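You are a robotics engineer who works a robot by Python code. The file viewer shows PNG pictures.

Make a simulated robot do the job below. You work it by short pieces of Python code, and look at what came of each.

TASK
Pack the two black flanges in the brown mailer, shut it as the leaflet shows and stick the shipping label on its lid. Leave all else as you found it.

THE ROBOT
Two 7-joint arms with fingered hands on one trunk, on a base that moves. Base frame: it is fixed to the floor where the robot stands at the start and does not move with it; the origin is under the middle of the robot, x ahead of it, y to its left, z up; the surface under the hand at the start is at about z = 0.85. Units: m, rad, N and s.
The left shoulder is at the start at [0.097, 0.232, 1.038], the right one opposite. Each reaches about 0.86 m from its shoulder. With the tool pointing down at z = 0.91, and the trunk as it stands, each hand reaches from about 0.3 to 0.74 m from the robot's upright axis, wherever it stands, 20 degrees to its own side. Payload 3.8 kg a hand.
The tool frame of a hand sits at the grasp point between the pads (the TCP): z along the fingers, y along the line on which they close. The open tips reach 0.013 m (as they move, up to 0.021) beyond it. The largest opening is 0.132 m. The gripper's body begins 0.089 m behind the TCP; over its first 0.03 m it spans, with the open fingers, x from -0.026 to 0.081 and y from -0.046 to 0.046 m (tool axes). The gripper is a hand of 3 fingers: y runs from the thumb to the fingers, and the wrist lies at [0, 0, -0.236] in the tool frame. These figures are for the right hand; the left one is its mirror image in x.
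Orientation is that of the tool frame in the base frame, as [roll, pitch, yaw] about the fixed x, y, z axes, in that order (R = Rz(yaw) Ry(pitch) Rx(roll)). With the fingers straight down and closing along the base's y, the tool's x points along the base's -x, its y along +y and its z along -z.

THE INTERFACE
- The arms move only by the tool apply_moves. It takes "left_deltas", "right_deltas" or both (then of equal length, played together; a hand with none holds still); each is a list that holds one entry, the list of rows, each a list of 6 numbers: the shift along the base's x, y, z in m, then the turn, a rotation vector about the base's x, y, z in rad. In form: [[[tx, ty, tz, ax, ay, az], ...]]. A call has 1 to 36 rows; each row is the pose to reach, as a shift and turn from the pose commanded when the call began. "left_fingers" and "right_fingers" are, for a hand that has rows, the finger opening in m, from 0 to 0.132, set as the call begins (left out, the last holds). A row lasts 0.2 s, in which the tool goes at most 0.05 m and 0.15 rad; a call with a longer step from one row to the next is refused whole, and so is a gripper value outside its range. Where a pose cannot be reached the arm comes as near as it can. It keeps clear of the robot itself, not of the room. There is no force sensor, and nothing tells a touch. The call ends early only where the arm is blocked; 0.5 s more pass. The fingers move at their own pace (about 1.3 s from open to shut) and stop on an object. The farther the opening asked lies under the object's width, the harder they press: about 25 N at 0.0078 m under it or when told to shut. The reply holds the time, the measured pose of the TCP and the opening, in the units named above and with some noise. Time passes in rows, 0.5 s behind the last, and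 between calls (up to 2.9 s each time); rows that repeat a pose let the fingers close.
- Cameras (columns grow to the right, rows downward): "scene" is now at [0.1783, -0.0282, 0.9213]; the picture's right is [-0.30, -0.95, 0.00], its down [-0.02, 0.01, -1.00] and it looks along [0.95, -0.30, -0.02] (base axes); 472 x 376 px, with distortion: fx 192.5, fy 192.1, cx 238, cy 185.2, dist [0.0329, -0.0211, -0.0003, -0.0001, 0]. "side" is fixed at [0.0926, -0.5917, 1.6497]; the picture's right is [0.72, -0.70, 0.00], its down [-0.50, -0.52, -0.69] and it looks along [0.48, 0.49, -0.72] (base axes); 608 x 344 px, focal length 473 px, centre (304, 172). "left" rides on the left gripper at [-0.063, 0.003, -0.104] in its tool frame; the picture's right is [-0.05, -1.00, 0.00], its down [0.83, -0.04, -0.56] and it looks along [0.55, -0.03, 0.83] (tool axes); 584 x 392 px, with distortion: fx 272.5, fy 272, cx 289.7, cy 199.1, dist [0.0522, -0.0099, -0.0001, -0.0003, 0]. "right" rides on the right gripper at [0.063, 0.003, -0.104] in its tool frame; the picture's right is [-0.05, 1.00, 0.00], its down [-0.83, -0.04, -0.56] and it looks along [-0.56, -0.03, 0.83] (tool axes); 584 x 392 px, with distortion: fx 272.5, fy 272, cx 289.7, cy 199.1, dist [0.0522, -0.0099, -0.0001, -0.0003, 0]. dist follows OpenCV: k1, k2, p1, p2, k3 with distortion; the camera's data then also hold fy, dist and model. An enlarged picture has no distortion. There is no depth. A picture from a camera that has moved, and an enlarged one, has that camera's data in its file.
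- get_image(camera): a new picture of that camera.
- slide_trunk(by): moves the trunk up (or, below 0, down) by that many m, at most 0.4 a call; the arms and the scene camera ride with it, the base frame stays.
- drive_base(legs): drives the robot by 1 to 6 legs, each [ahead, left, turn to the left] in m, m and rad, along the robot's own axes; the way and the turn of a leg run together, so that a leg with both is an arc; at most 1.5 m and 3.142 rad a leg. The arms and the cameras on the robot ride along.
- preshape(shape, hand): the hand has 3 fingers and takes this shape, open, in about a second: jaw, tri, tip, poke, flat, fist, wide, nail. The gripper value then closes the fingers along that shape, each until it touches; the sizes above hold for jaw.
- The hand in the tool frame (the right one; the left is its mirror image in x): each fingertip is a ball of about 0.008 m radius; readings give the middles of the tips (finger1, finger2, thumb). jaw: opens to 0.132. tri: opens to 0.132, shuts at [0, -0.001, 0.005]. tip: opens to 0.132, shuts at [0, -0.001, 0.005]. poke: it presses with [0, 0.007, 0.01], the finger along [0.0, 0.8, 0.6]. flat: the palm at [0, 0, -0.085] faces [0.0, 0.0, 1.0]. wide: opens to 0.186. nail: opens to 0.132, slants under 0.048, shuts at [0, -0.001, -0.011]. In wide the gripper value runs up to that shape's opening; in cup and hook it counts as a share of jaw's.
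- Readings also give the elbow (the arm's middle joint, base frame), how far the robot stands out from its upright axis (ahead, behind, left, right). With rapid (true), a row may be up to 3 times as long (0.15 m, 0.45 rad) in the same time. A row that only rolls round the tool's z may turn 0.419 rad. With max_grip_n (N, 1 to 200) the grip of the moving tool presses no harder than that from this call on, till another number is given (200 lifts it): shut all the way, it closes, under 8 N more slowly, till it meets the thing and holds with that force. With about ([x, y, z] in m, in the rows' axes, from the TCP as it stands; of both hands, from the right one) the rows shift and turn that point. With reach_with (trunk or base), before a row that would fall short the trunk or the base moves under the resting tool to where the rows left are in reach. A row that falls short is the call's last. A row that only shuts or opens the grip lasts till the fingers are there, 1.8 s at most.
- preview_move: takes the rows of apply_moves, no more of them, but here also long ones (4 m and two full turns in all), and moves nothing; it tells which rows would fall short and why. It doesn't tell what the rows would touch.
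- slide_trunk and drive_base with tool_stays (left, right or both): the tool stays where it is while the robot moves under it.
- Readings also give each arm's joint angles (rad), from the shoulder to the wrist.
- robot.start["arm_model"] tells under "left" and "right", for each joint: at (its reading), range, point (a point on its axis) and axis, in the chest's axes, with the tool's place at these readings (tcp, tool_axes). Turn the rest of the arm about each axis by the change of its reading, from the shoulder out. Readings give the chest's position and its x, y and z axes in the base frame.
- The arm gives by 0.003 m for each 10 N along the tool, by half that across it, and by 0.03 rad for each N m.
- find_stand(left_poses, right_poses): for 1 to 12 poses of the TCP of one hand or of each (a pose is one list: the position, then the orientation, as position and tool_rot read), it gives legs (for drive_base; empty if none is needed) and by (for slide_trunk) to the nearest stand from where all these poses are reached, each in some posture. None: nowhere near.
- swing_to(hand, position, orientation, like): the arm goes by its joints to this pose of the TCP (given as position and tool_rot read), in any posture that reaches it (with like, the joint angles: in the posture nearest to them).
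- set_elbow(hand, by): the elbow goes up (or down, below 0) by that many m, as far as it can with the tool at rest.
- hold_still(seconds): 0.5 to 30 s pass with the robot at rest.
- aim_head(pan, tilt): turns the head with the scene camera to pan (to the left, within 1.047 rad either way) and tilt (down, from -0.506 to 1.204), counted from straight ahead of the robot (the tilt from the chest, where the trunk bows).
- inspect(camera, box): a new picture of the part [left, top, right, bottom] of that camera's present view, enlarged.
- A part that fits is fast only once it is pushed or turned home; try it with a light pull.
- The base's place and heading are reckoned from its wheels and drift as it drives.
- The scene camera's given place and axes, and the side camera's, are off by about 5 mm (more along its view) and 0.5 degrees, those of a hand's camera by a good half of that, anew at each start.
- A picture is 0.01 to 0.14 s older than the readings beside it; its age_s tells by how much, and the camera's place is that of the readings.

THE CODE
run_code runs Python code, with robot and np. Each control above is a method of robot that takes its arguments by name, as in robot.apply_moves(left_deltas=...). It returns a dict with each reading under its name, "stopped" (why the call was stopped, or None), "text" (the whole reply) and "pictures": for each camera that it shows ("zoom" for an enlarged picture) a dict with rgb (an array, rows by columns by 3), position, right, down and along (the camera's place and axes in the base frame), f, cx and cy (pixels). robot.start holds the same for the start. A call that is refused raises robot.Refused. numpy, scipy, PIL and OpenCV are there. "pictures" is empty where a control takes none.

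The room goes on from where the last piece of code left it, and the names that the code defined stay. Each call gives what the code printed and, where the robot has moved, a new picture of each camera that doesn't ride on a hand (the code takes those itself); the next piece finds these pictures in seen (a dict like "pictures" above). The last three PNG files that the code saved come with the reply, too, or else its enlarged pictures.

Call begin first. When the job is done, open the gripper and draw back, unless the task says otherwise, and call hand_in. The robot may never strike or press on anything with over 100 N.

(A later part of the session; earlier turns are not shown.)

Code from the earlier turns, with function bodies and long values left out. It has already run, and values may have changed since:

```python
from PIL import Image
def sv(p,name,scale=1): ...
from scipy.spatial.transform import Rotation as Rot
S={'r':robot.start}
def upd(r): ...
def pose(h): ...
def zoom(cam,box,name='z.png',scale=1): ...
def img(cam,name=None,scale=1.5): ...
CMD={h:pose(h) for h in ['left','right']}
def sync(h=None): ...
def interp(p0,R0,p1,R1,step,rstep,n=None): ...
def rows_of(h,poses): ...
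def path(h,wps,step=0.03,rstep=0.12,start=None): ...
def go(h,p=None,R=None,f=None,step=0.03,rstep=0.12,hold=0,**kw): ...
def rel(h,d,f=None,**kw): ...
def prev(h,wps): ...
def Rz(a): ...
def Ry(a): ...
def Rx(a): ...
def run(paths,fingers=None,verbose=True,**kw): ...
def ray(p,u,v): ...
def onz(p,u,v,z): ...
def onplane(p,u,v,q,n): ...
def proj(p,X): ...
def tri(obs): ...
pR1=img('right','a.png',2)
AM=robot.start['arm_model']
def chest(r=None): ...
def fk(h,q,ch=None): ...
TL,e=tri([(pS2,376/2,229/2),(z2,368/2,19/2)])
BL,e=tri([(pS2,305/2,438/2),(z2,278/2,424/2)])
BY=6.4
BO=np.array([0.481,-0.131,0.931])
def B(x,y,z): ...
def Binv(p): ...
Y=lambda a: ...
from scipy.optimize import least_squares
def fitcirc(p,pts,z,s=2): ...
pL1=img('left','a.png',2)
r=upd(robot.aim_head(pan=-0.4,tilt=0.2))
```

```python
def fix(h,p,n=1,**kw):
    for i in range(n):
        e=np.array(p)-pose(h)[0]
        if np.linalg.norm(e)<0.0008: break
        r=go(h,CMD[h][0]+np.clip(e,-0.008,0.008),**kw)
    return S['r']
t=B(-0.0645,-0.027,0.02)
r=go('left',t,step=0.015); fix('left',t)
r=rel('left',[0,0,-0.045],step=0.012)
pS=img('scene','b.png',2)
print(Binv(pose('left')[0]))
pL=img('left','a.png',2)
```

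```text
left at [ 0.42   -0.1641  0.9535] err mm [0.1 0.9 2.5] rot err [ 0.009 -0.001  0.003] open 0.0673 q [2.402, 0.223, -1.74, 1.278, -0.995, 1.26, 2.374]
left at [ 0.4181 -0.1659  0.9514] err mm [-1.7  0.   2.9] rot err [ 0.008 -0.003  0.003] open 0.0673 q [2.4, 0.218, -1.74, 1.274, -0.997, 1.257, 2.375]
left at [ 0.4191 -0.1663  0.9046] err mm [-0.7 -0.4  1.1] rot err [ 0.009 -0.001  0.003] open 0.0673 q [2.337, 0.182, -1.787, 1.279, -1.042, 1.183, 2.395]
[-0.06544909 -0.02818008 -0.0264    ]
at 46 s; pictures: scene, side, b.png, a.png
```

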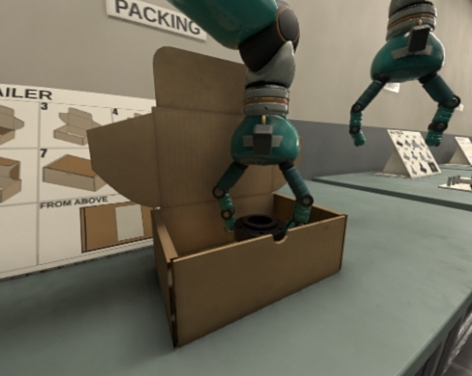

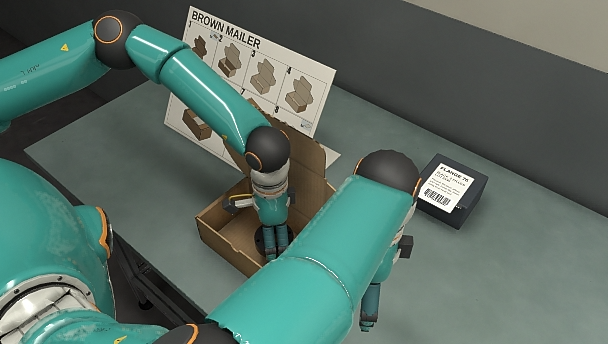

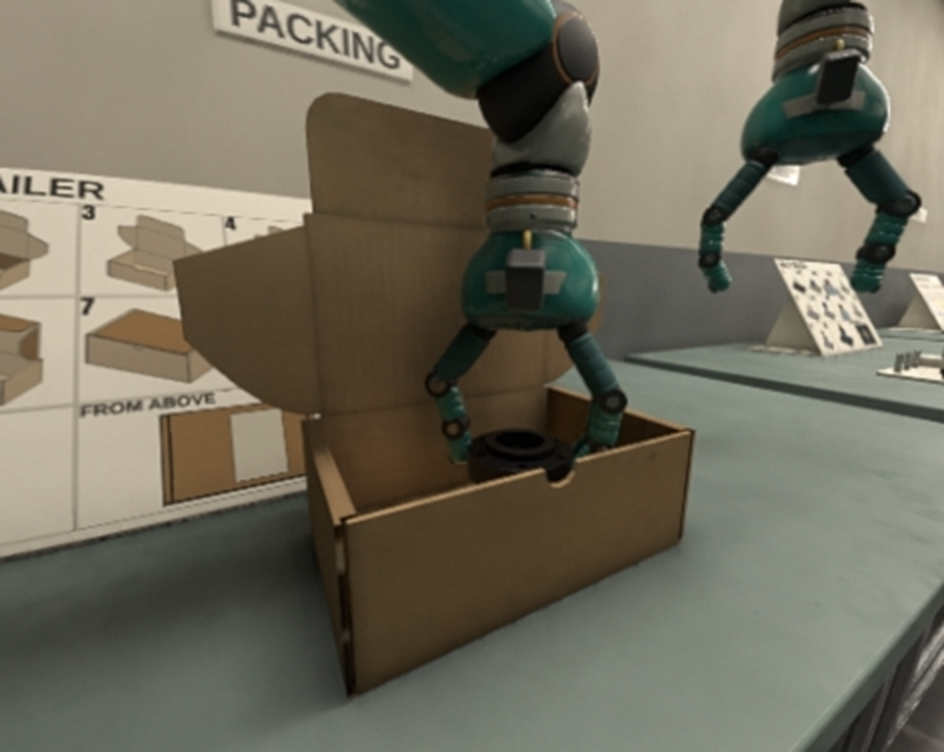

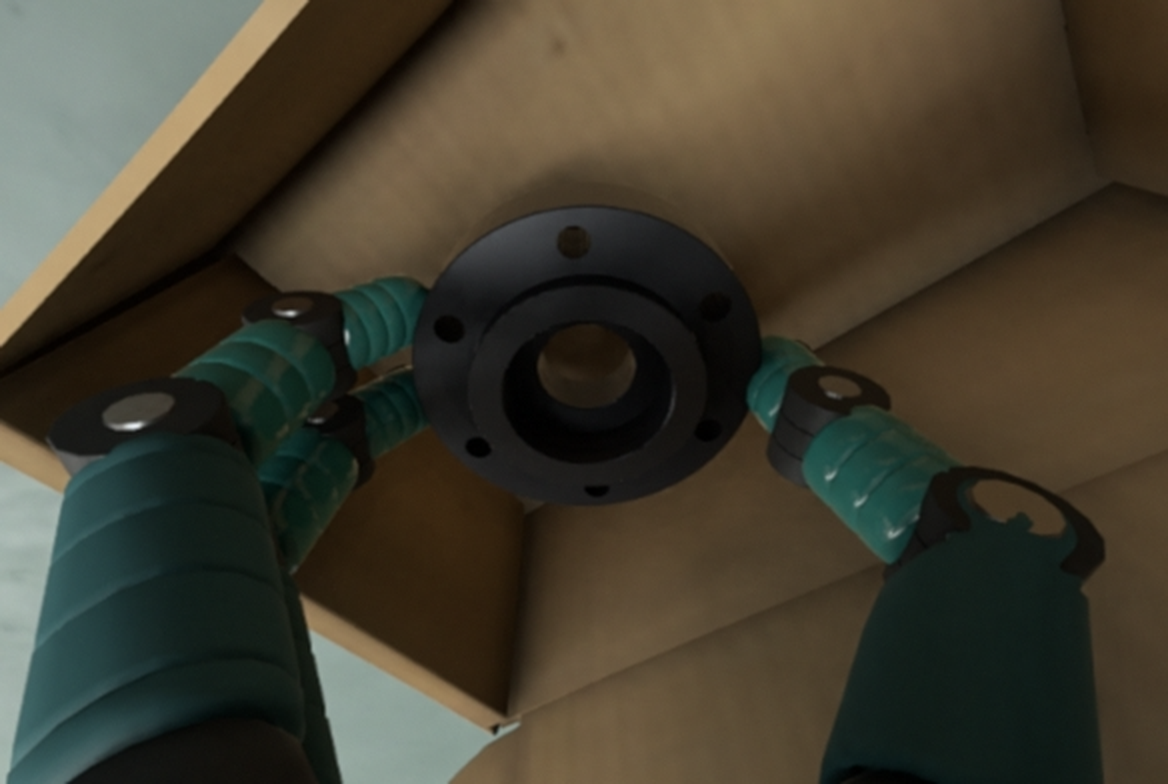

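```python
p,T,pts,axs=fk('left',S['r']['left_joint angles']); print([Binv(x).round(3) for x in pts[3:]])
r=rel('left',[0,0,-0.0345],step=0.007)
r=go('left',f=0.083,hold=3); print(r['left_fingertips'])
pL=img('left','a.png',1.5)
r=rel('left',[0,0,0.08],step=0.012)
pL=img('left','b.png',2)
```

```text
[array([-0.104,  0.25 ,  0.312]), array([-0.074,  0.158,  0.289]), array([-0.065, -0.029,  0.211]), array([-0.065, -0.029,  0.156])]
left at [ 0.4174 -0.167   0.8695] err mm [-2.4 -1.1  0.5] rot err [ 0.009 -0.001  0.003] open 0.0673 q [2.288, 0.15, -1.822, 1.276, -1.077, 1.131, 2.409]
left at [ 0.4175 -0.1667  0.8695] err mm [-2.3 -0.8  0.5] rot err [ 0.008 -0.003  0.003] open 0.0825 q [2.29, 0.15, -1.822, 1.276, -1.077, 1.129, 2.409]
[[-0.0126, 0.0492, 0.0048], [0.0122, 0.0486, 0.0053], [0.0002, -0.0513, 0.004]]
left at [ 0.419  -0.1656  0.9509] err mm [-0.8  0.3  1.9] rot err [ 0.008 -0.003  0.003] open 0.0825 q [2.396, 0.22, -1.738, 1.274, -1.0, 1.258, 2.375]
at 51 s; pictures: scene, side, a.png, b.png
```

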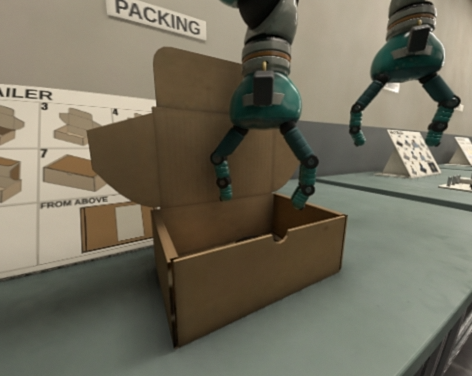

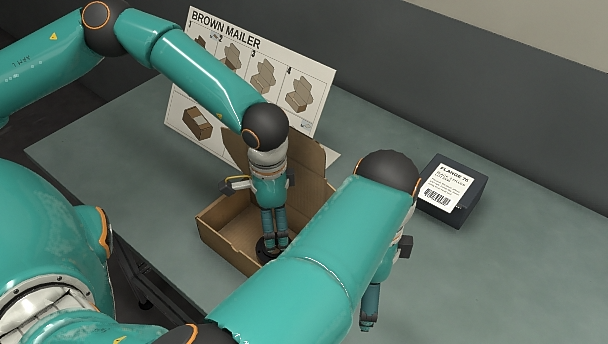

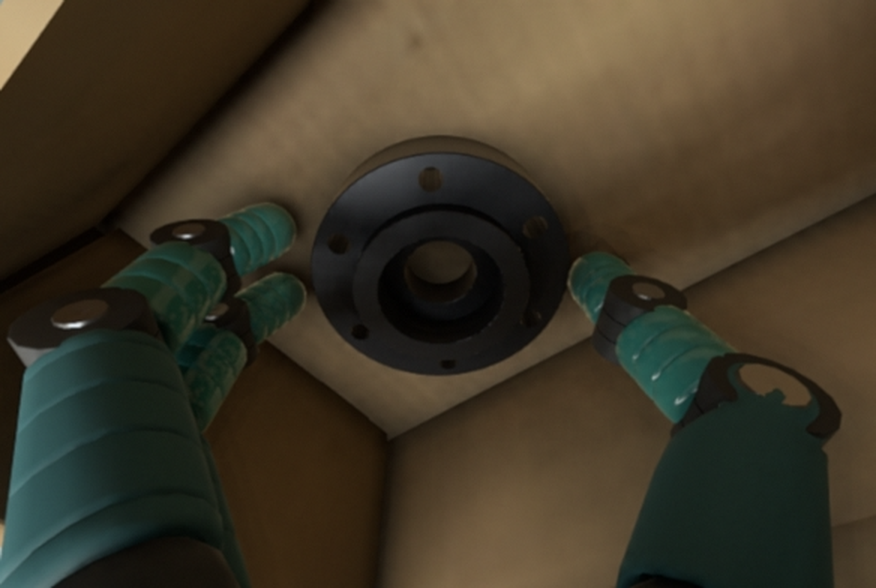

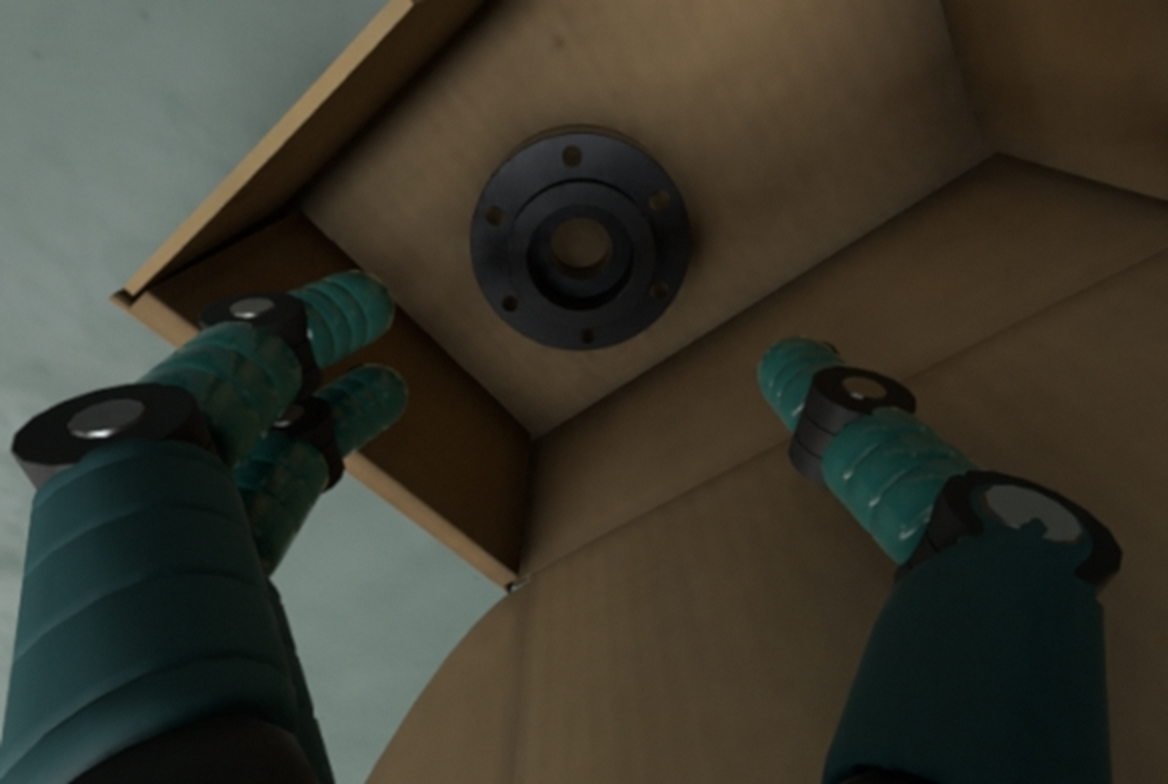

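```python
r=go('left',B(-0.10,-0.02,0.07))
def hz(h,name=None,cam='scene',half=0.11):
    p=robot.get_image(camera=cam)['pictures'][cam]
    P,R=pose(h); c=P+R.apply([0,0,-0.06]); uv=proj(p,c)[0]; d=np.dot(c-p['position'],p['along']); w=half/d*p['f']
    H,W=p['rgb'].shape[:2]
    r=robot.inspect(camera=cam,box=[int(max(0,uv[0]-w)),int(max(0,uv[1]-w)),int(min(W,uv[0]+w)),int(min(H,uv[1]+w))]); z=r['pictures']['zoom']
    if name: sv(z,name,2)
    return z
ims=[]
r=go('left',f=0.0,hold=4); print('jaw',r['left_fingertips']); zc=hz('left'); ims.append(zc['rgb'])
for sh,f in [('poke',None),('flat',None),('fist',None),('tip',0.0),('nail',0.02)]:
    r=upd(robot.preshape(shape=sh,hand='left'))
    if f is not None: r=go('left',f=f,hold=4)
    print(sh,r['left_fingertips']); ims.append(hz('left')['rgb'])
r=upd(robot.preshape(shape='jaw',hand='left'))
Image.fromarray(np.vstack([np.hstack(ims[:3]),np.hstack(ims[3:])])).save('a.png')
```

```text
left at [ 0.3808 -0.1625  1.0025] err mm [-3.1 -0.5  1.5] rot err [ 0.008 -0.003  0.005] open 0.0825 q [2.501, 0.286, -1.674, 1.395, -0.946, 1.3, 2.457]
left at [ 0.3811 -0.1627  1.0023] err mm [-2.8 -0.7  1.3] rot err [ 0.008 -0.003  0.003] open 0.0 q [2.499, 0.284, -1.676, 1.393, -0.946, 1.3, 2.456]
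jaw [[-0.0115, -0.0005, 0.0028], [0.0115, 0.0, 0.0034], [-0.0012, -0.0023, 0.0009]]
poke [[-0.0118, 0.0162, -0.0177], [0.012, 0.0151, -0.0176], [0.0, 0.0271, -0.0145]]
flat [[-0.0117, 0.0119, 0.0141], [0.0119, 0.0103, 0.0139], [0.0005, 0.0191, 0.0027]]
fist [[-0.0124, -0.035, -0.0767], [0.0123, -0.0356, -0.0746], [0.0003, 0.0098, -0.0057]]
left at [ 0.3811 -0.1627  1.0023] err mm [-2.8 -0.7  1.3] rot err [ 0.008 -0.003  0.003] open 0.0 q [2.499, 0.284, -1.676, 1.393, -0.946, 1.3, 2.456]
tip [[-0.0126, -0.0281, -0.018], [0.012, -0.0276, -0.0177], [0.0, -0.001, 0.0043]]
left at [ 0.3811 -0.1627  1.0023] err mm [-2.8 -0.7  1.3] rot err [ 0.008 -0.003  0.003] open 0.021 q [2.499, 0.284, -1.676, 1.393, -0.946, 1.3, 2.456]
nail [[-0.0121, 0.0184, -0.0109], [0.0121, 0.0179, -0.0113], [-0.0001, -0.0186, -0.0119]]
at 73 s; pictures: scene, side, a.png
```

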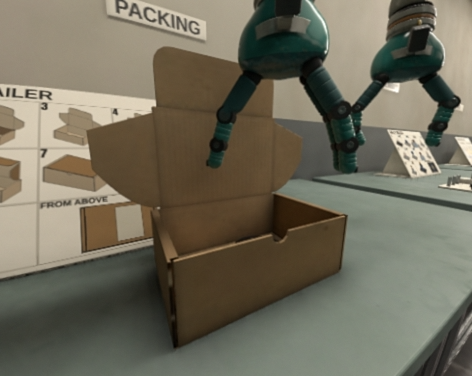

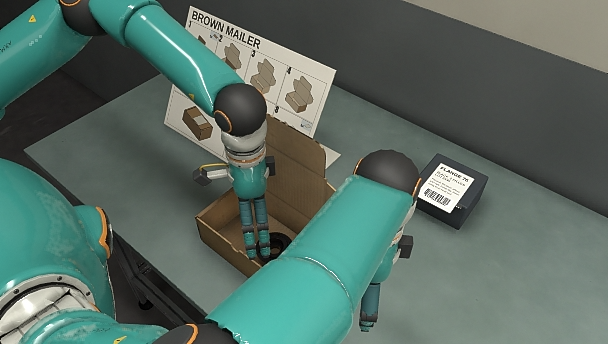

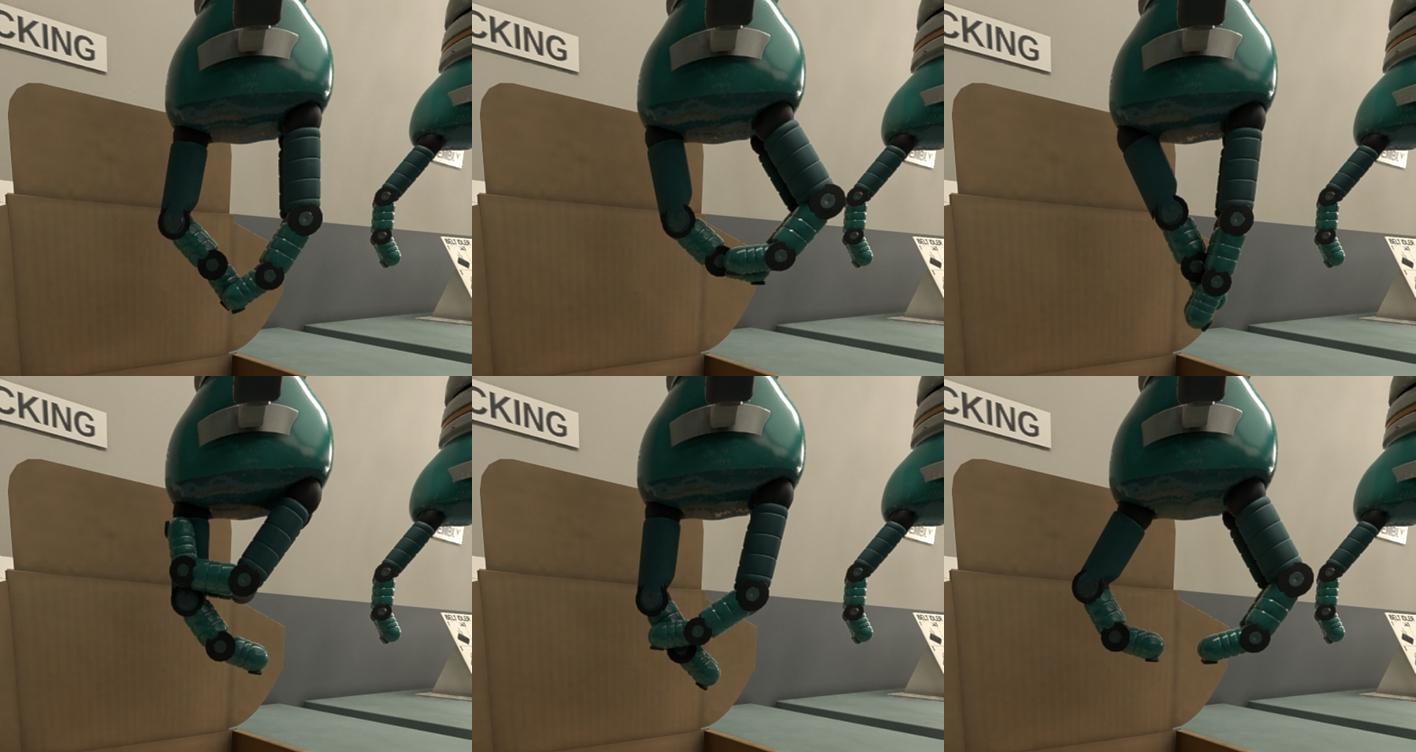

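```python
print(fitcirc(pL,[(571,156),(658,198),(659,290),(587,336),(509,303),(494,215)],0.871)); c=fitcirc(pL,[(571,156),(658,198),(659,290),(587,336),(509,303),(494,215)],0.871)[0]; f1=Binv([c[0],c[1],0.87]); print(f1)
r=upd(robot.preshape(shape='flat',hand='left')); print(r['left_fingertips'])
r=go('left',B(-0.10,0.01,0.05),Y(BY+41))
print(r['left_fingertips'])
hz('left','a.png'); pL=img('left','b.png',2)
```

```text
(array([ 0.4193, -0.1656,  0.0312]), np.float64(0.0001))
[-0.06517231 -0.02750674 -0.061     ]
[[-0.0121, 0.0249, 0.0158], [0.0126, 0.0245, 0.0162], [0.0005, 0.0226, 0.0015]]
left at [ 0.3794 -0.1328  0.9836] err mm [-1.1 -0.6  2.6] rot err [-0.005 -0.004 -0.002] open 0.0 q [2.311, 0.38, -1.492, 1.552, -1.189, 1.395, 0.867]
[[-0.0121, 0.0249, 0.0158], [0.0126, 0.0245, 0.0162], [0.0004, 0.0217, 0.0023]]
at 78 s; pictures: scene, side, a.png, b.png
```

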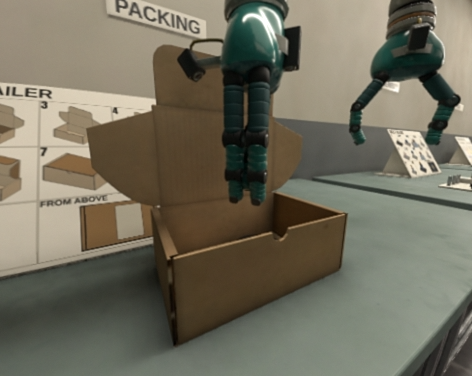

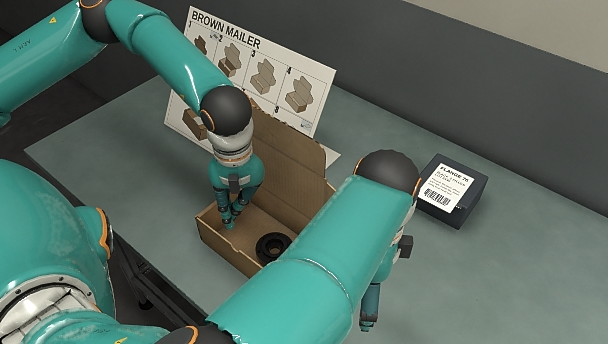

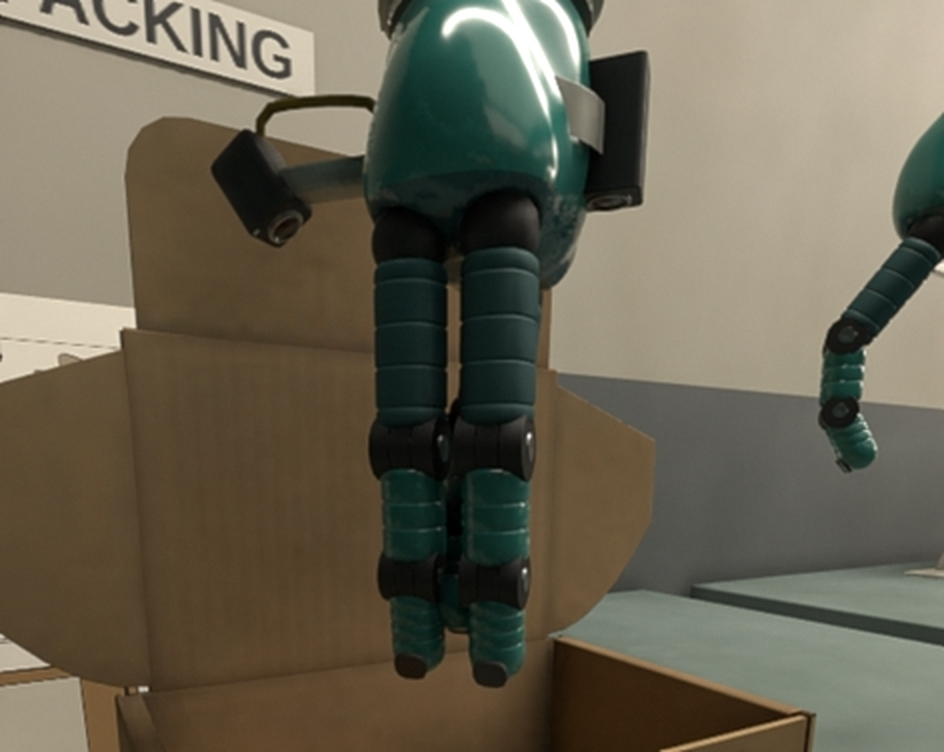

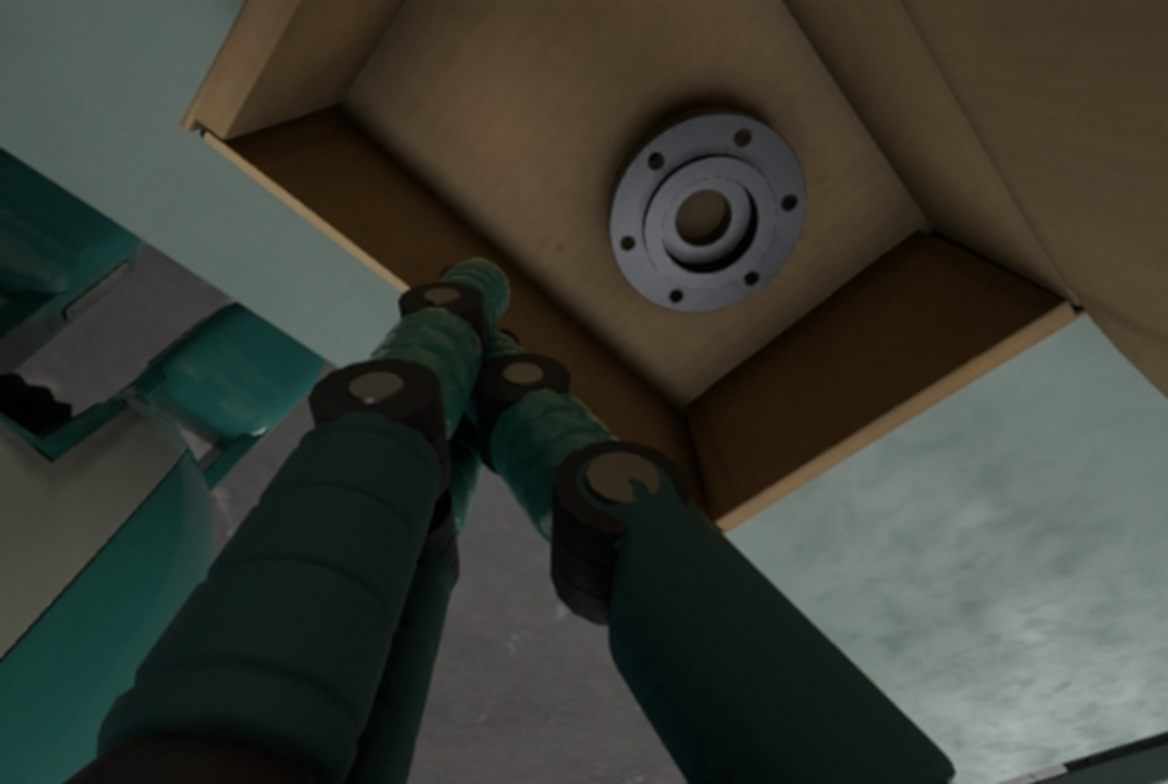

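```python
def RB(R): return Rz(BY)*R
def tcp_for(pt,R,off): return np.array(pt)-R.apply(off)
d=np.array([0.6,-0.8,0]); off=[0,0.0247,0.016]
f1=np.array([-0.0652,-0.0275,0]); zt=0.864-0.931
R0=RB(Ry(-2)*Y(37)); R1=RB(Ry(-10)*Y(37))
s=f1-0.050*d; e=f1+(0.030-0.0444)*d
r=run({'left':path('left',[(tcp_for(B(s[0],s[1],0.03),R0,off),R0),(tcp_for(B(s[0],s[1],zt+0.002),R0,off),R0)],step=0.015)})
pL=img('left','a.png',1.5)
r=run({'left':interp(*CMD['left'],tcp_for(B(e[0],e[1],zt+0.001),R1,off),R1,1,1,n=10)})
pL=img('left','b.png',1.5)
```

```text
left at [ 0.3989 -0.1478  0.8837] err mm [-2.5 -0.6  1.2] rot err [-0.007 -0.007  0.001] open 0.0 q [2.176, 0.264, -1.607, 1.48, -1.356, 1.269, 0.815]
left at [ 0.4223 -0.1732  0.8851] err mm [-1.1  0.2  1.8] rot err [-0.004 -0.002  0.002] open 0.0 q [2.224, 0.164, -1.642, 1.375, -1.436, 1.265, 0.845]
at 82 s; pictures: scene, side, a.png, b.png
```

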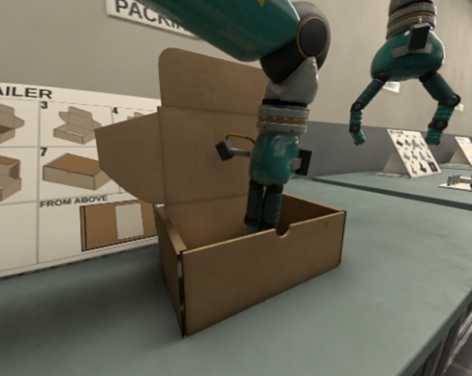

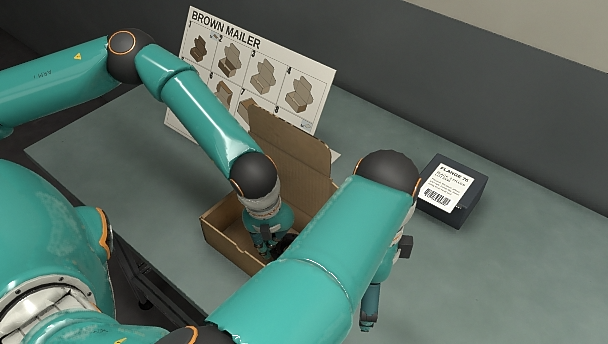

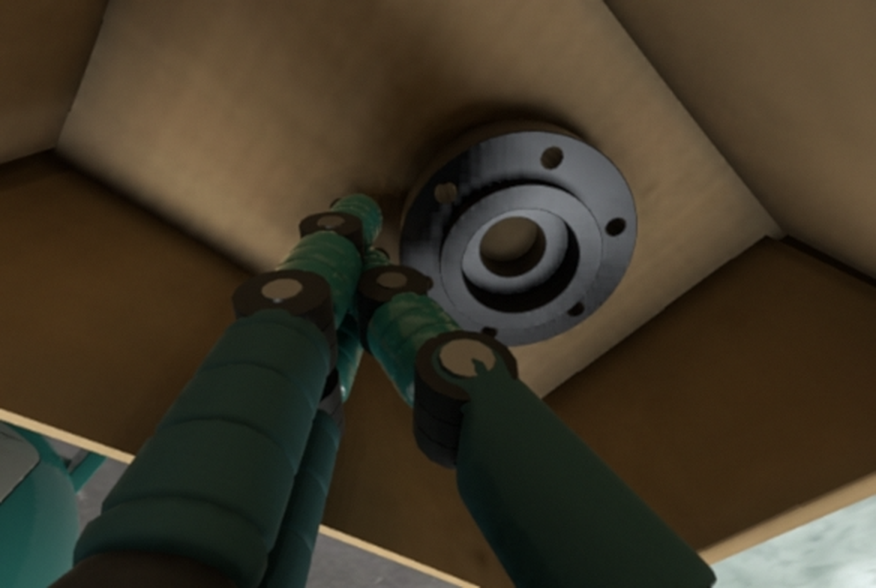

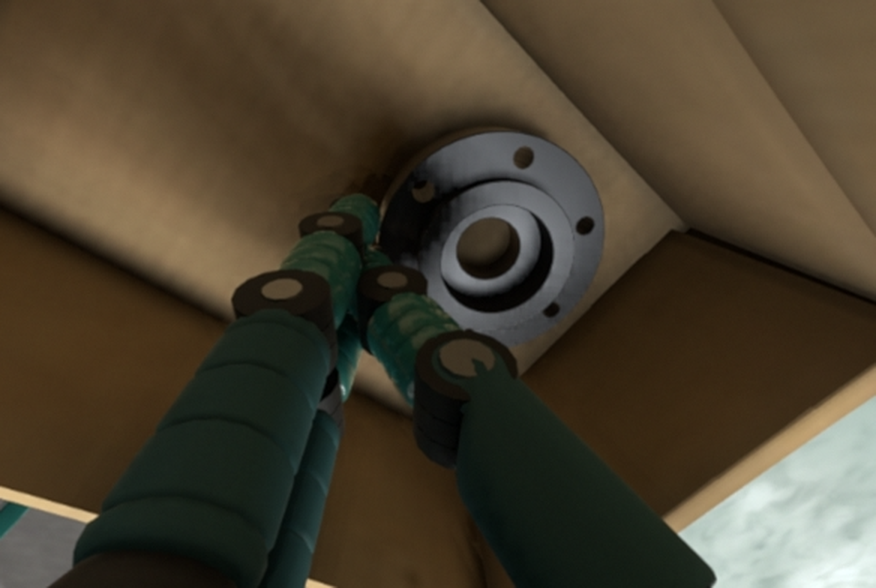

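```python
r=run({'left':path('left',[(CMD['left'][0]+Rz(BY).apply(-0.005*d),None),(CMD['left'][0]+Rz(BY).apply([-0.008,0.008,0.10]),None)],step=0.015)})
r=go('left',B(-0.11,0.0,0.10),Y(BY+90))
r=upd(robot.preshape(shape='jaw',hand='left'))
r=go('left',B(-0.10,0.0,0.10),Y(BY+150))
pL=img('left','a.png',2)
```

```text
left at [ 0.4133 -0.1659  0.9839] err mm [-1.2  0.4  0.6] rot err [-0.008 -0.002  0.001] open 0.0 q [2.356, 0.264, -1.517, 1.419, -1.318, 1.407, 0.813]
left at [ 0.369  -0.1439  1.0314] err mm [-2.7 -0.6  0.4] rot err [ 0.006 -0.006  0.001] open 0.0 q [2.442, 0.368, -1.51, 1.482, -1.049, 1.424, 1.684]
left at [ 0.3802 -0.144   1.0329] err mm [-1.4 -1.9  1.9] rot err [ 0.009 -0.001  0.001] open 0.1306 q [2.545, 0.36, -1.665, 1.44, -0.904, 1.337, 2.62]
at 89 s; pictures: scene, side, a.png
```

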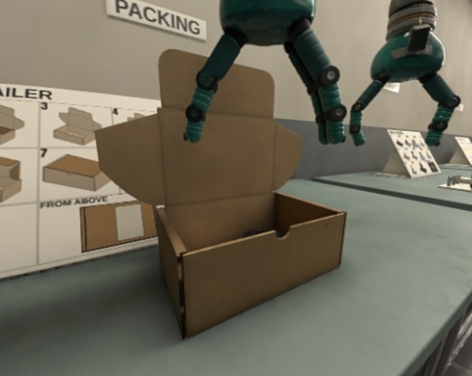

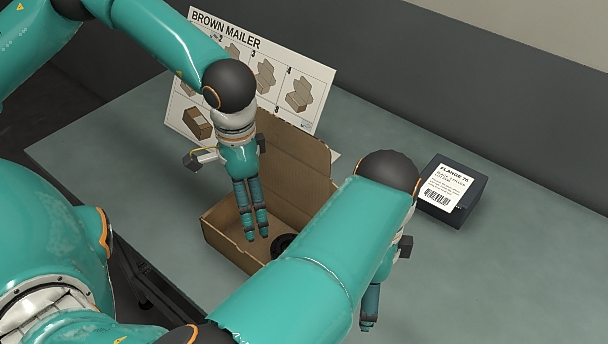

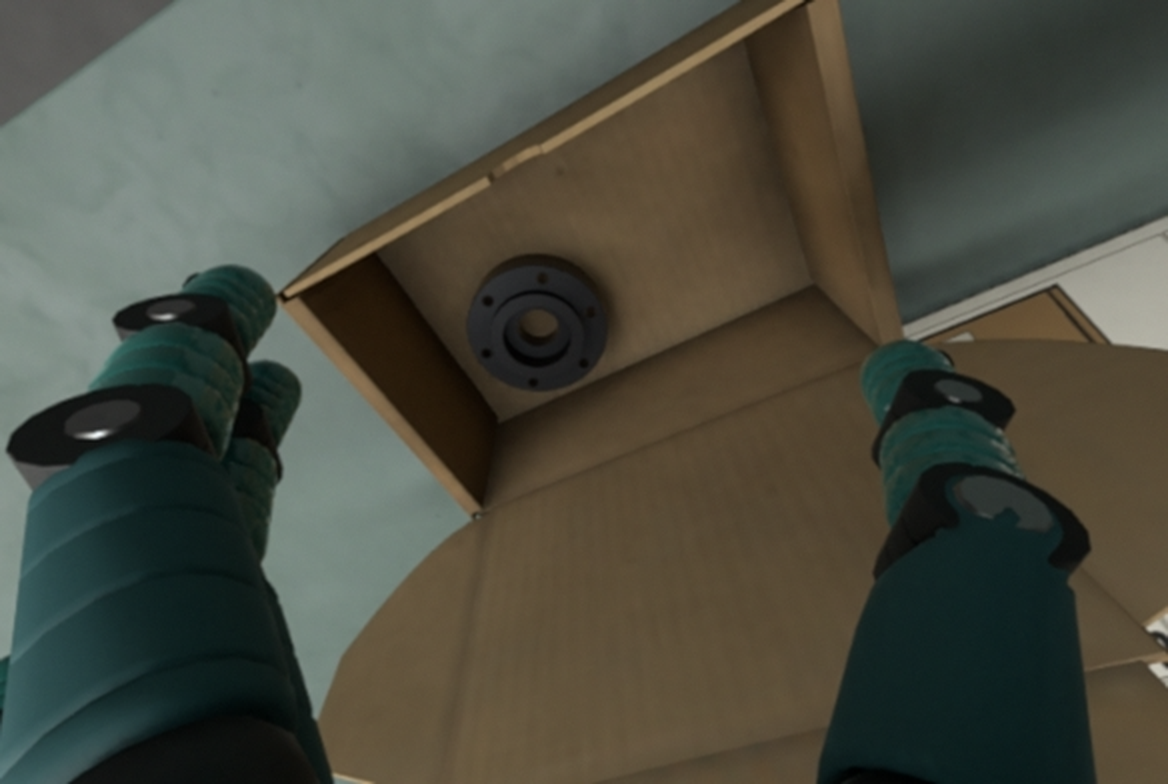

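```python
BP=dict(FRo=(-0.1372,-0.1105,-0.001),FLo=(-0.1372,0.1085,-0.001),BRo=(0.002,-0.1105,-0.001),BLo=(0.002,0.1085,-0.001),flBL=(0.0005,0.099,-0.079),flBR=(0.0005,-0.101,-0.079),FLi=(-0.133,0.099,-0.001),FRi=(-0.133,-0.101,-0.001),BRi=(0.0005,-0.101,-0.001),BLi=(0.0005,0.099,-0.001),FRb=(-0.1372,-0.1105,-0.081),FLb=(-0.1372,0.1085,-0.081))
def fitbox(obs,s=2,apply=True):
    global BO,BY
    def f(x):
        return np.concatenate([proj(p,np.array([x[0],x[1],BO[2]])+Rz(x[2]).apply(BP[n]))[0]-np.array([u,v])/s for p,n,u,v in obs])
    o=least_squares(f,[BO[0],BO[1],BY]); print('box',o.x.round(4),'res',o.fun.round(1))
    if apply: BO=np.array([o.x[0],o.x[1],BO[2]]); BY=o.x[2]
fitbox([(pL,'FRo',277,295),(pL,'BRo',472,517),(pL,'flBL',815,285),(pL,'flBR',499,422),(pL,'FLi',806,5),(pL,'BLo',903,335)])
c=fitcirc(pL,[(542,278),(589,312),(583,363),(533,383),(486,353),(488,300)],0.871)[0]; print(c,Binv([c[0],c[1],0.87]))
def ik(h,p,R,q0,ch=None,w=None):
    lo,hi=np.array(AM[h]['range']).T
    def f(q):
        P,T,_,_=fk(h,q,ch); return np.concatenate([(P-p)*10,(Rot.from_matrix(T)*R.inv()).as_rotvec(),0.002*(q-q0)])
    o=least_squares(f,np.clip(q0,lo+1e-3,hi-1e-3),bounds=(lo,hi),max_nfev=100); return o.x,np.linalg.norm(o.fun[:6])
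def chest_at(x,y,th,lift):
    cx=np.interp(lift,[0,0.1,0.157],[0.0513,0.0238,0.0]); cz=np.interp(lift,[0,0.1,0.157],[1.0256,1.1274,1.185]); pit=np.interp(lift,[0,0.1,0.157],[30.9,20.1,11])
    return np.array([x,y,0])+Rz(th).apply([cx,0,cz]),(Rz(th)*Ry(pit)).as_matrix()
def leafdist(P):
    # distance to the leaflet board
    u=(np.array([0.6846,-0.0761,1.1183])-TL); L=np.linalg.norm(u); u/=L; v=BL-TL; v-=u*(v@u); H=np.linalg.norm(v); v/=H
    P=np.atleast_2d(P); a=np.clip((P-TL)@u,0,L); b=np.clip((P-TL)@v,0,H)
    return np.linalg.norm(P-(TL+np.outer(a,u)+np.outer(b,v)),axis=1)
def armpts(h,q,ch=None):
    P,T,pts,_=fk(h,q,ch); return np.linspace(pts[1],pts[3],12),np.linspace(pts[3],pts[5],16),np.linspace(pts[5],P,12)
rng=np.random.default_rng(0)
for (x,y,th,lift) in [(0.075,0.075,-60,0.1),(0.05,0.1,-60,0.157),(0.05,0.15,-75,0.157),(0.03,0.15,-60,0.157),(0.03,0.15,-80,0.157)]:
    ch=chest_at(x,y,th,lift); best=[]
    for k in range(14):
        lo,hi=np.array(AM['left']['range']).T
        q,e=ik('left',np.array([0.79,0.19,0.866]),Y(90),lo+(hi-lo)*rng.random(7),ch)
        if e<0.01:
            a,b,c=armpts('left',q,ch); best.append((round(min(leafdist(a).min(),leafdist(b).min()),3),q.round(2).tolist()))
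    best.sort(reverse=True); print((x,y,th,lift),len(best),best[:2])
```

```text
box [ 0.4855 -0.136   6.8386] res [-0.  -0.7  0.4 -1.5 -0.5 -1.9  1.9 -1.5 -1.8  0.1  1.3  3.6]
[ 0.441  -0.1873  0.0314] [-0.05028216 -0.04562241 -0.061     ]
(0.075, 0.075, -60, 0.1) 8 [(np.float64(0.077), [0.47, 2.22, -1.12, 1.57, -0.65, 0.82, 0.37]), (np.float64(0.058), [1.61, 2.19, -1.89, 1.57, -1.15, 1.07, 0.62])]
(0.05, 0.1, -60, 0.157) 12 [(np.float64(0.076), [1.92, 1.83, -2.57, 1.33, -0.93, 0.89, 0.53]), (np.float64(0.073), [-1.13, 2.57, -0.38, 1.24, -2.63, -0.81, 2.89])]
(0.05, 0.15, -75, 0.157) 8 [(np.float64(0.086), [-0.78, 2.25, -0.65, 1.4, -2.86, -0.69, 2.99]), (np.float64(0.064), [1.77, 1.2, 2.41, 1.41, 1.18, 0.99, -0.73])]
(0.03, 0.15, -60, 0.157) 9 [(np.float64(0.074), [1.85, 1.65, -2.57, 1.2, -0.75, 0.88, 0.49]), (np.float64(0.069), [1.59, 1.72, -2.18, 1.21, 2.22, -0.95, -2.57])]
(0.03, 0.15, -80, 0.157) 11 [(np.float64(0.08), [0.93, 2.08, -2.02, 1.33, -0.45, 0.76, 0.22]), (np.float64(0.08), [-0.69, 2.13, -0.8, 1.31, -2.86, -0.74, 2.95])]
at 89 s; pictures: none, as the robot has not moved
```

```python
def walldist(P):
    P=np.atleast_2d(P); return (0.893-0.1005*(P[:,1]-0.360)-P[:,0])*0.995
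for (x,y,th,lift) in [(0.42,0.77,-85,0.1),(0.36,0.76,-95,0.1),(0.36,0.76,-85,0.1),(0.30,0.75,-95,0.1)]:
    ch=chest_at(x,y,th,lift); best=[]
    for k in range(12):
        q0=np.array([2.3,0.8,-1.6,1.2,-1.0,1.2,1.5])+rng.normal(size=7)*0.6
        q,e=ik('left',np.array([0.79,0.19,0.866]),Y(6),q0,ch)
        if e<0.01:
            a,b,c=armpts('left',q,ch); best.append((round(float(b[0][2]),3),round(float(min(leafdist(a).min(),leafdist(b).min())),3),round(float(min(walldist(a).min(),walldist(b).min())),3),q.round(2).tolist()))
    best.sort(reverse=True); print((x,y,th,lift),len(best))
    for b in best[::2]: print('   ',b)
r=go('left',[0.33,-0.05,1.10],Y(100))
print(r['stands out'],r['left_elbow'])
r=upd(robot.aim_head(pan=1.0,tilt=0.0))
```

```text
(0.42, 0.77, -85, 0.1) 11
    (1.24, 0.137, 0.07, [2.2, 0.95, -2.39, 1.17, -0.76, 1.02, 0.27])
    (1.228, 0.137, 0.055, [2.14, 1.0, -2.24, 1.17, -0.89, 1.07, 0.33])
    (1.19, 0.137, 0.026, [1.94, 1.08, -1.83, 1.18, -1.19, 1.24, 0.43])
    (1.16, 0.137, 0.014, [1.79, 1.1, -1.55, 1.18, -1.37, 1.35, 0.47])
    (1.153, 0.137, 0.013, [1.76, 1.09, -1.48, 1.18, -1.41, 1.38, 0.47])
    (1.143, 0.137, 0.011, [1.71, 1.09, -1.39, 1.18, -1.46, 1.42, 0.48])
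(0.36, 0.76, -95, 0.1) 12
    (1.241, 0.137, 0.077, [2.19, 1.38, -2.38, 1.33, -0.96, 1.03, 0.26])
    (1.236, 0.137, 0.072, [2.15, 1.4, -2.31, 1.34, -1.0, 1.05, 0.28])
    (1.22, 0.137, 0.059, [2.04, 1.44, -2.11, 1.34, -1.11, 1.12, 0.32])
    (1.2, 0.137, 0.048, [1.87, 1.47, -1.85, 1.34, -1.22, 1.2, 0.36])
    (1.187, 0.137, 0.042, [1.76, 1.48, -1.68, 1.35, -1.28, 1.26, 0.38])
    (1.163, 0.137, 0.034, [1.55, 1.48, -1.37, 1.35, -1.39, 1.35, 0.4])
(0.36, 0.76, -85, 0.1) 12
    (1.2, 0.137, 0.072, [1.98, 1.14, -1.98, 1.13, -1.08, 1.19, 0.27])
    (1.19, 0.137, 0.066, [1.92, 1.16, -1.86, 1.13, -1.16, 1.23, 0.29])
    (1.182, 0.137, 0.062, [1.88, 1.17, -1.78, 1.13, -1.21, 1.27, 0.3])
    (1.173, 0.137, 0.058, [1.83, 1.17, -1.68, 1.13, -1.27, 1.3, 0.32])
    (1.142, 0.137, 0.049, [1.66, 1.17, -1.36, 1.13, -1.46, 1.43, 0.34])
    (1.102, 0.137, 0.049, [1.48, 1.11, -0.99, 1.12, -1.68, 1.58, 0.34])
(0.3, 0.75, -95, 0.1) 11
    (1.245, 0.135, 0.119, [2.23, 1.39, -2.57, 1.22, -0.79, 1.0, 0.03])
    (1.221, 0.137, 0.11, [2.05, 1.48, -2.22, 1.23, -1.01, 1.11, 0.13])
    (1.217, 0.137, 0.107, [2.02, 1.49, -2.16, 1.23, -1.04, 1.13, 0.14])
    (1.201, 0.137, 0.097, [1.87, 1.52, -1.92, 1.24, -1.15, 1.19, 0.18])
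    (1.187, 0.137, 0.091, [1.74, 1.54, -1.72, 1.24, -1.23, 1.25, 0.2])
    (1.171, 0.137, 0.084, [1.57, 1.54, -1.47, 1.24, -1.31, 1.31, 0.22])
left at [ 0.3283 -0.0506  1.103 ] err mm [-1.7 -0.6  3. ] rot err [ 0.001 -0.011 -0.001] open 0.1306 q [2.517, 0.688, -1.419, 1.822, -0.942, 1.487, 1.82]
[0.466, 0.28, 0.313, 0.55] [0.3226, 0.2466, 1.3462]
at 93 s; pictures: scene, side
```

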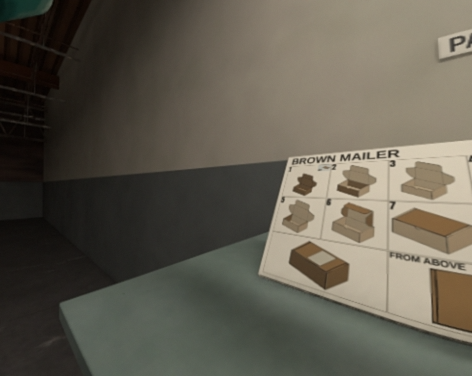

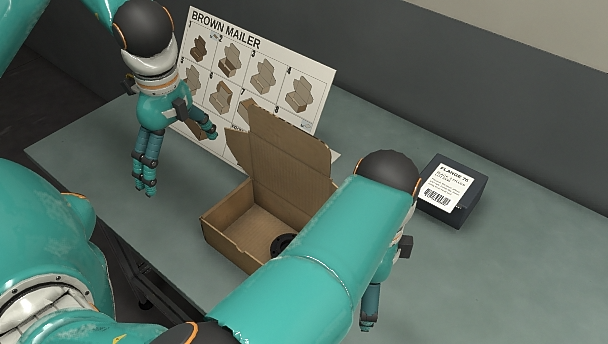

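```python
r=go('right',[0.33,-0.36,1.10],Y(-20),f=0.06)
print(r['stands out'])
r=upd(robot.aim_head(pan=0.8,tilt=0.0))
r=upd(robot.drive_base(legs=[[-0.12,0,0],[0,0.5,0]])); sync(); print(r['robot x, y, heading'],r['left_position'],r['stopped'])
r=upd(robot.aim_head(pan=1.0,tilt=0.6))
img('scene','a.png',2)
```

```text
right at [ 0.3303 -0.36    1.1007] err mm [0.3 0.  0.7] rot err [ 0.002 -0.006  0.006] open 0.0597 q [0.77, 2.295, -0.126, 2.079, -0.824, 1.518, 2.429]
[0.414, 0.28, 0.312, 0.57]
[-0.1232, 0.5097, 0.001] [0.2057, 0.4603, 1.1025] None
at 103 s; pictures: scene, side, a.png
```

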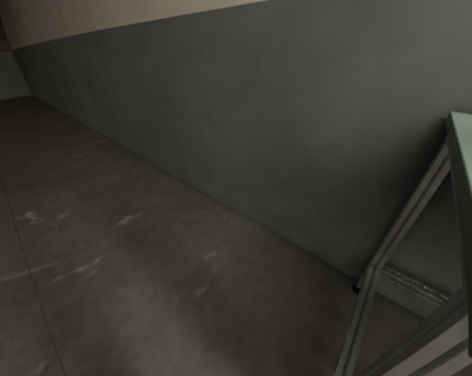

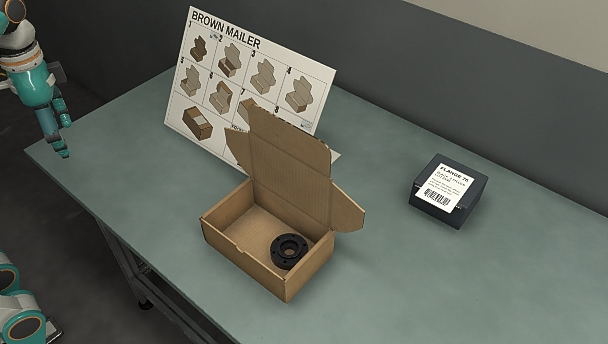

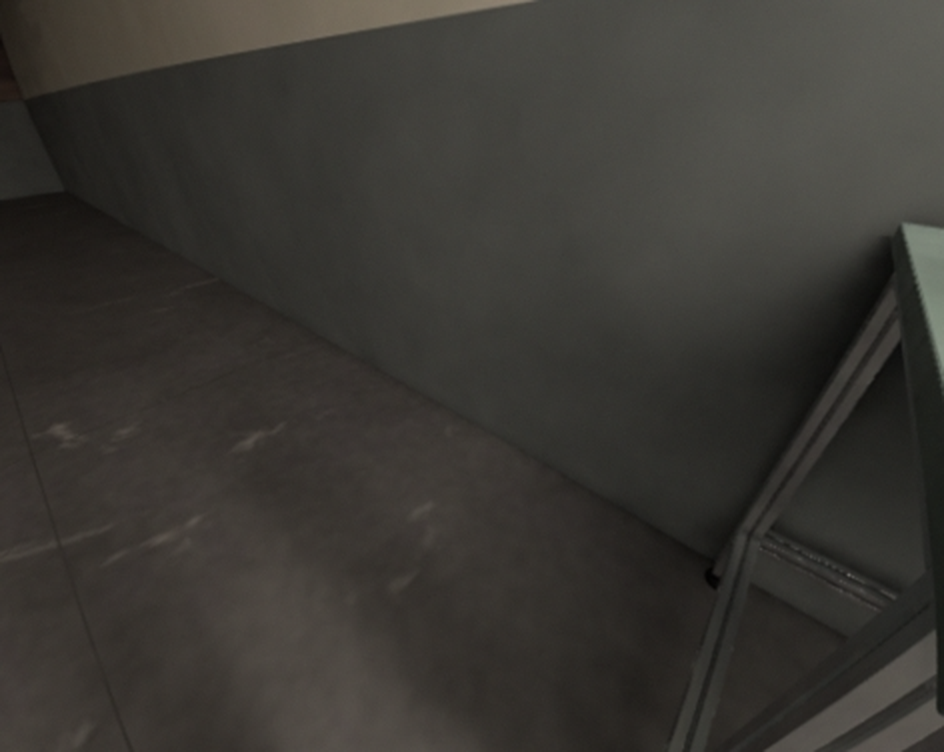

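```python
pS=seen['scene']; print('wall foot',onz(pS,100,137,0),onz(pS,300,250,0))
pD0=seen['side']
def drive_to(x,y,th,split=True):
    X,Yy,H=S['r']['robot x, y, heading']
    d=Rot.from_rotvec([0,0,-H]).apply([x-X,y-Yy,0]); dt=np.radians(th)-H
    legs=[]
    if np.linalg.norm(d)>0.004: legs.append([float(d[0]),float(d[1]),0.0])
    if abs(dt)>0.005: legs.append([0,0,float(dt)])
    r=upd(robot.drive_base(legs=legs)); sync(); print(r['robot x, y, heading'],r['stopped'],r['stands out']); return r
r=upd(robot.aim_head(pan=0.6,tilt=0.0))
drive_to(-0.05,0.85,-95)
drive_to(0.29,0.82,-95)
pS=img('scene','a.png',2)
print(proj(pS,[TL,BL])*2)
```

```text
wall foot [4.94533660e-01 3.82417548e+00 1.11022302e-16] [0.83163972 0.84983006 0.        ]
[-0.0509, 0.8575, -1.647] None [0.413, 0.28, 0.312, 0.57]
[0.3014, 0.8203, -1.667] None [0.413, 0.28, 0.312, 0.569]
[[359.69334336 293.25548653]
 [495.40648395 583.80377546]]
at 116 s; pictures: scene, side, a.png
```

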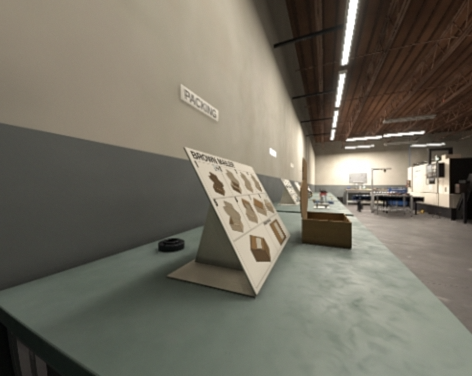

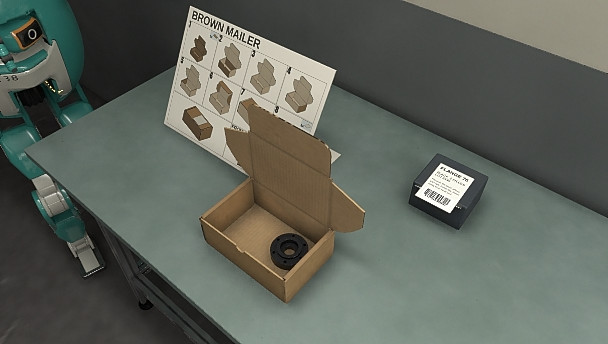

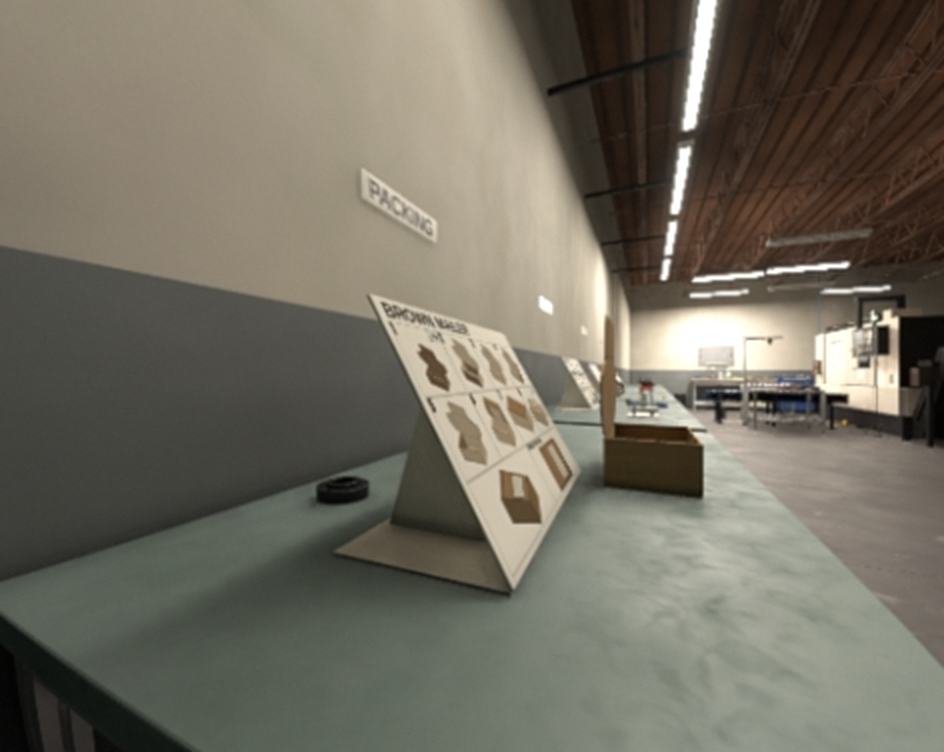

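```python
obs=[(TL,(368,295)),(BL,(513,588)),(B(*BP['FLb']),(703,495)),(B(0.002,0.1085,-0.081),(604,486)),(np.array([0.6846,-0.0761,1.1183]),(503,332))]
c0=np.array([0.3,0.8,0])
def W(x,P): return c0+Rz(x[2]).apply(np.array(P)-c0)+[x[0],x[1],0]
o=least_squares(lambda x: np.concatenate([proj(pS,W(x,P))[0]*2-uv for P,uv in obs]),[0,0,0]); print(o.x,o.fun.round(1)); DR=o.x
print('flange',onz(pS,342/2,488/2,0.865),W(DR,[0.789,0.189,0.865]))
print('left edge',onz(pS,0,610/2,0.85),onz(pS,190/2,752/2,0.85))
print('back edge',onz(pS,0,583/2,0.85),onz(pS,400/2,453/2,0.85))
print('stand',onz(pS,334/2,552/2,0.85),onz(pS,391/2,522/2,0.852))
```

```text
[-0.01668725 -0.00097265  0.23100853] [ 2.3 -3.2 -1.8  0.4 -0.4  0.3  1.2 -1.3 -1.2 -0.4]
flange [0.78883441 0.22983521 0.865     ] [0.77477223 0.19000389 0.865     ]
left edge [0.81067248 0.55581687 0.85      ] [0.55464746 0.53667392 0.85      ]
back edge [0.87139457 0.5442163  0.85      ] [ 0.9170664  -0.05268678  0.85      ]
stand [0.66319185 0.35295746 0.85      ] [0.66109934 0.26805293 0.852     ]
at 116 s; pictures: none, as the robot has not moved
```

```python
drive_to(0.285,0.757,-95)
def clear(h='left'):
    a,b,c=armpts(h,S['r'][h+'_joint angles']); sh=np.array([0.0167,0.001,0])
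    print('leaf: upper %.3f fore %.3f hand %.3f | wall: arm %.3f hand %.3f'%(leafdist(a+sh).min(),leafdist(b+sh).min(),leafdist(c+sh).min(),min(walldist(a+sh).min(),walldist(b+sh).min()),walldist(c+sh).min()),'elbow',S['r'][h+'_elbow'])
wps=[([0.45,0.44,1.03],Y(0)),([0.62,0.47,1.0],Y(-10)),([0.73,0.42,0.97],Y(-10)),([0.76,0.30,0.96],Y(0)),([0.777,0.195,0.95],Y(0)),([0.777,0.195,0.866],Y(0))]
print(pose('left')[0],pose('left')[1].as_euler('xyz',degrees=True))
prev('left',wps)
r=run({'left':path('left',wps[:2])},{'left':0.05}); clear()
```

```text
STOPPED: stopped in leg 1: the robot was blocked (the scanner: something stands in the base's way); the commanded pose is now the measured one
[0.2951, 0.7837, -1.665] stopped in leg 1: the robot was blocked (the scanner: something stands in the base's way); the commanded pose is now the measured one [0.414, 0.28, 0.312, 0.57]
[0.2095 0.4579 1.1026] [-1.79393086e+02  1.27222187e-14 -1.75325085e+02]
every row is in reach
left fingertips at the last pose, as now bent (base frame): [[0.789, 0.27, 0.86], [0.765, 0.27, 0.86], [0.777, 0.121, 0.861]]
STOPPED: stopped in row 15 (left hand): the arm was blocked; the commanded pose is now the measured one
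left at [0.5691 0.4613 1.0071] err mm [-50.9  -8.7   7.1] rot err [0.004 0.007 0.048] open 0.0496 q [2.15, 1.948, -1.477, 2.491, -1.145, 1.548, 0.956]
BAD
leaf: upper 0.322 fore 0.175 hand 0.119 | wall: arm 0.029 hand 0.295 elbow [0.8219, 0.6255, 1.236]
at 122 s; pictures: scene, side
```

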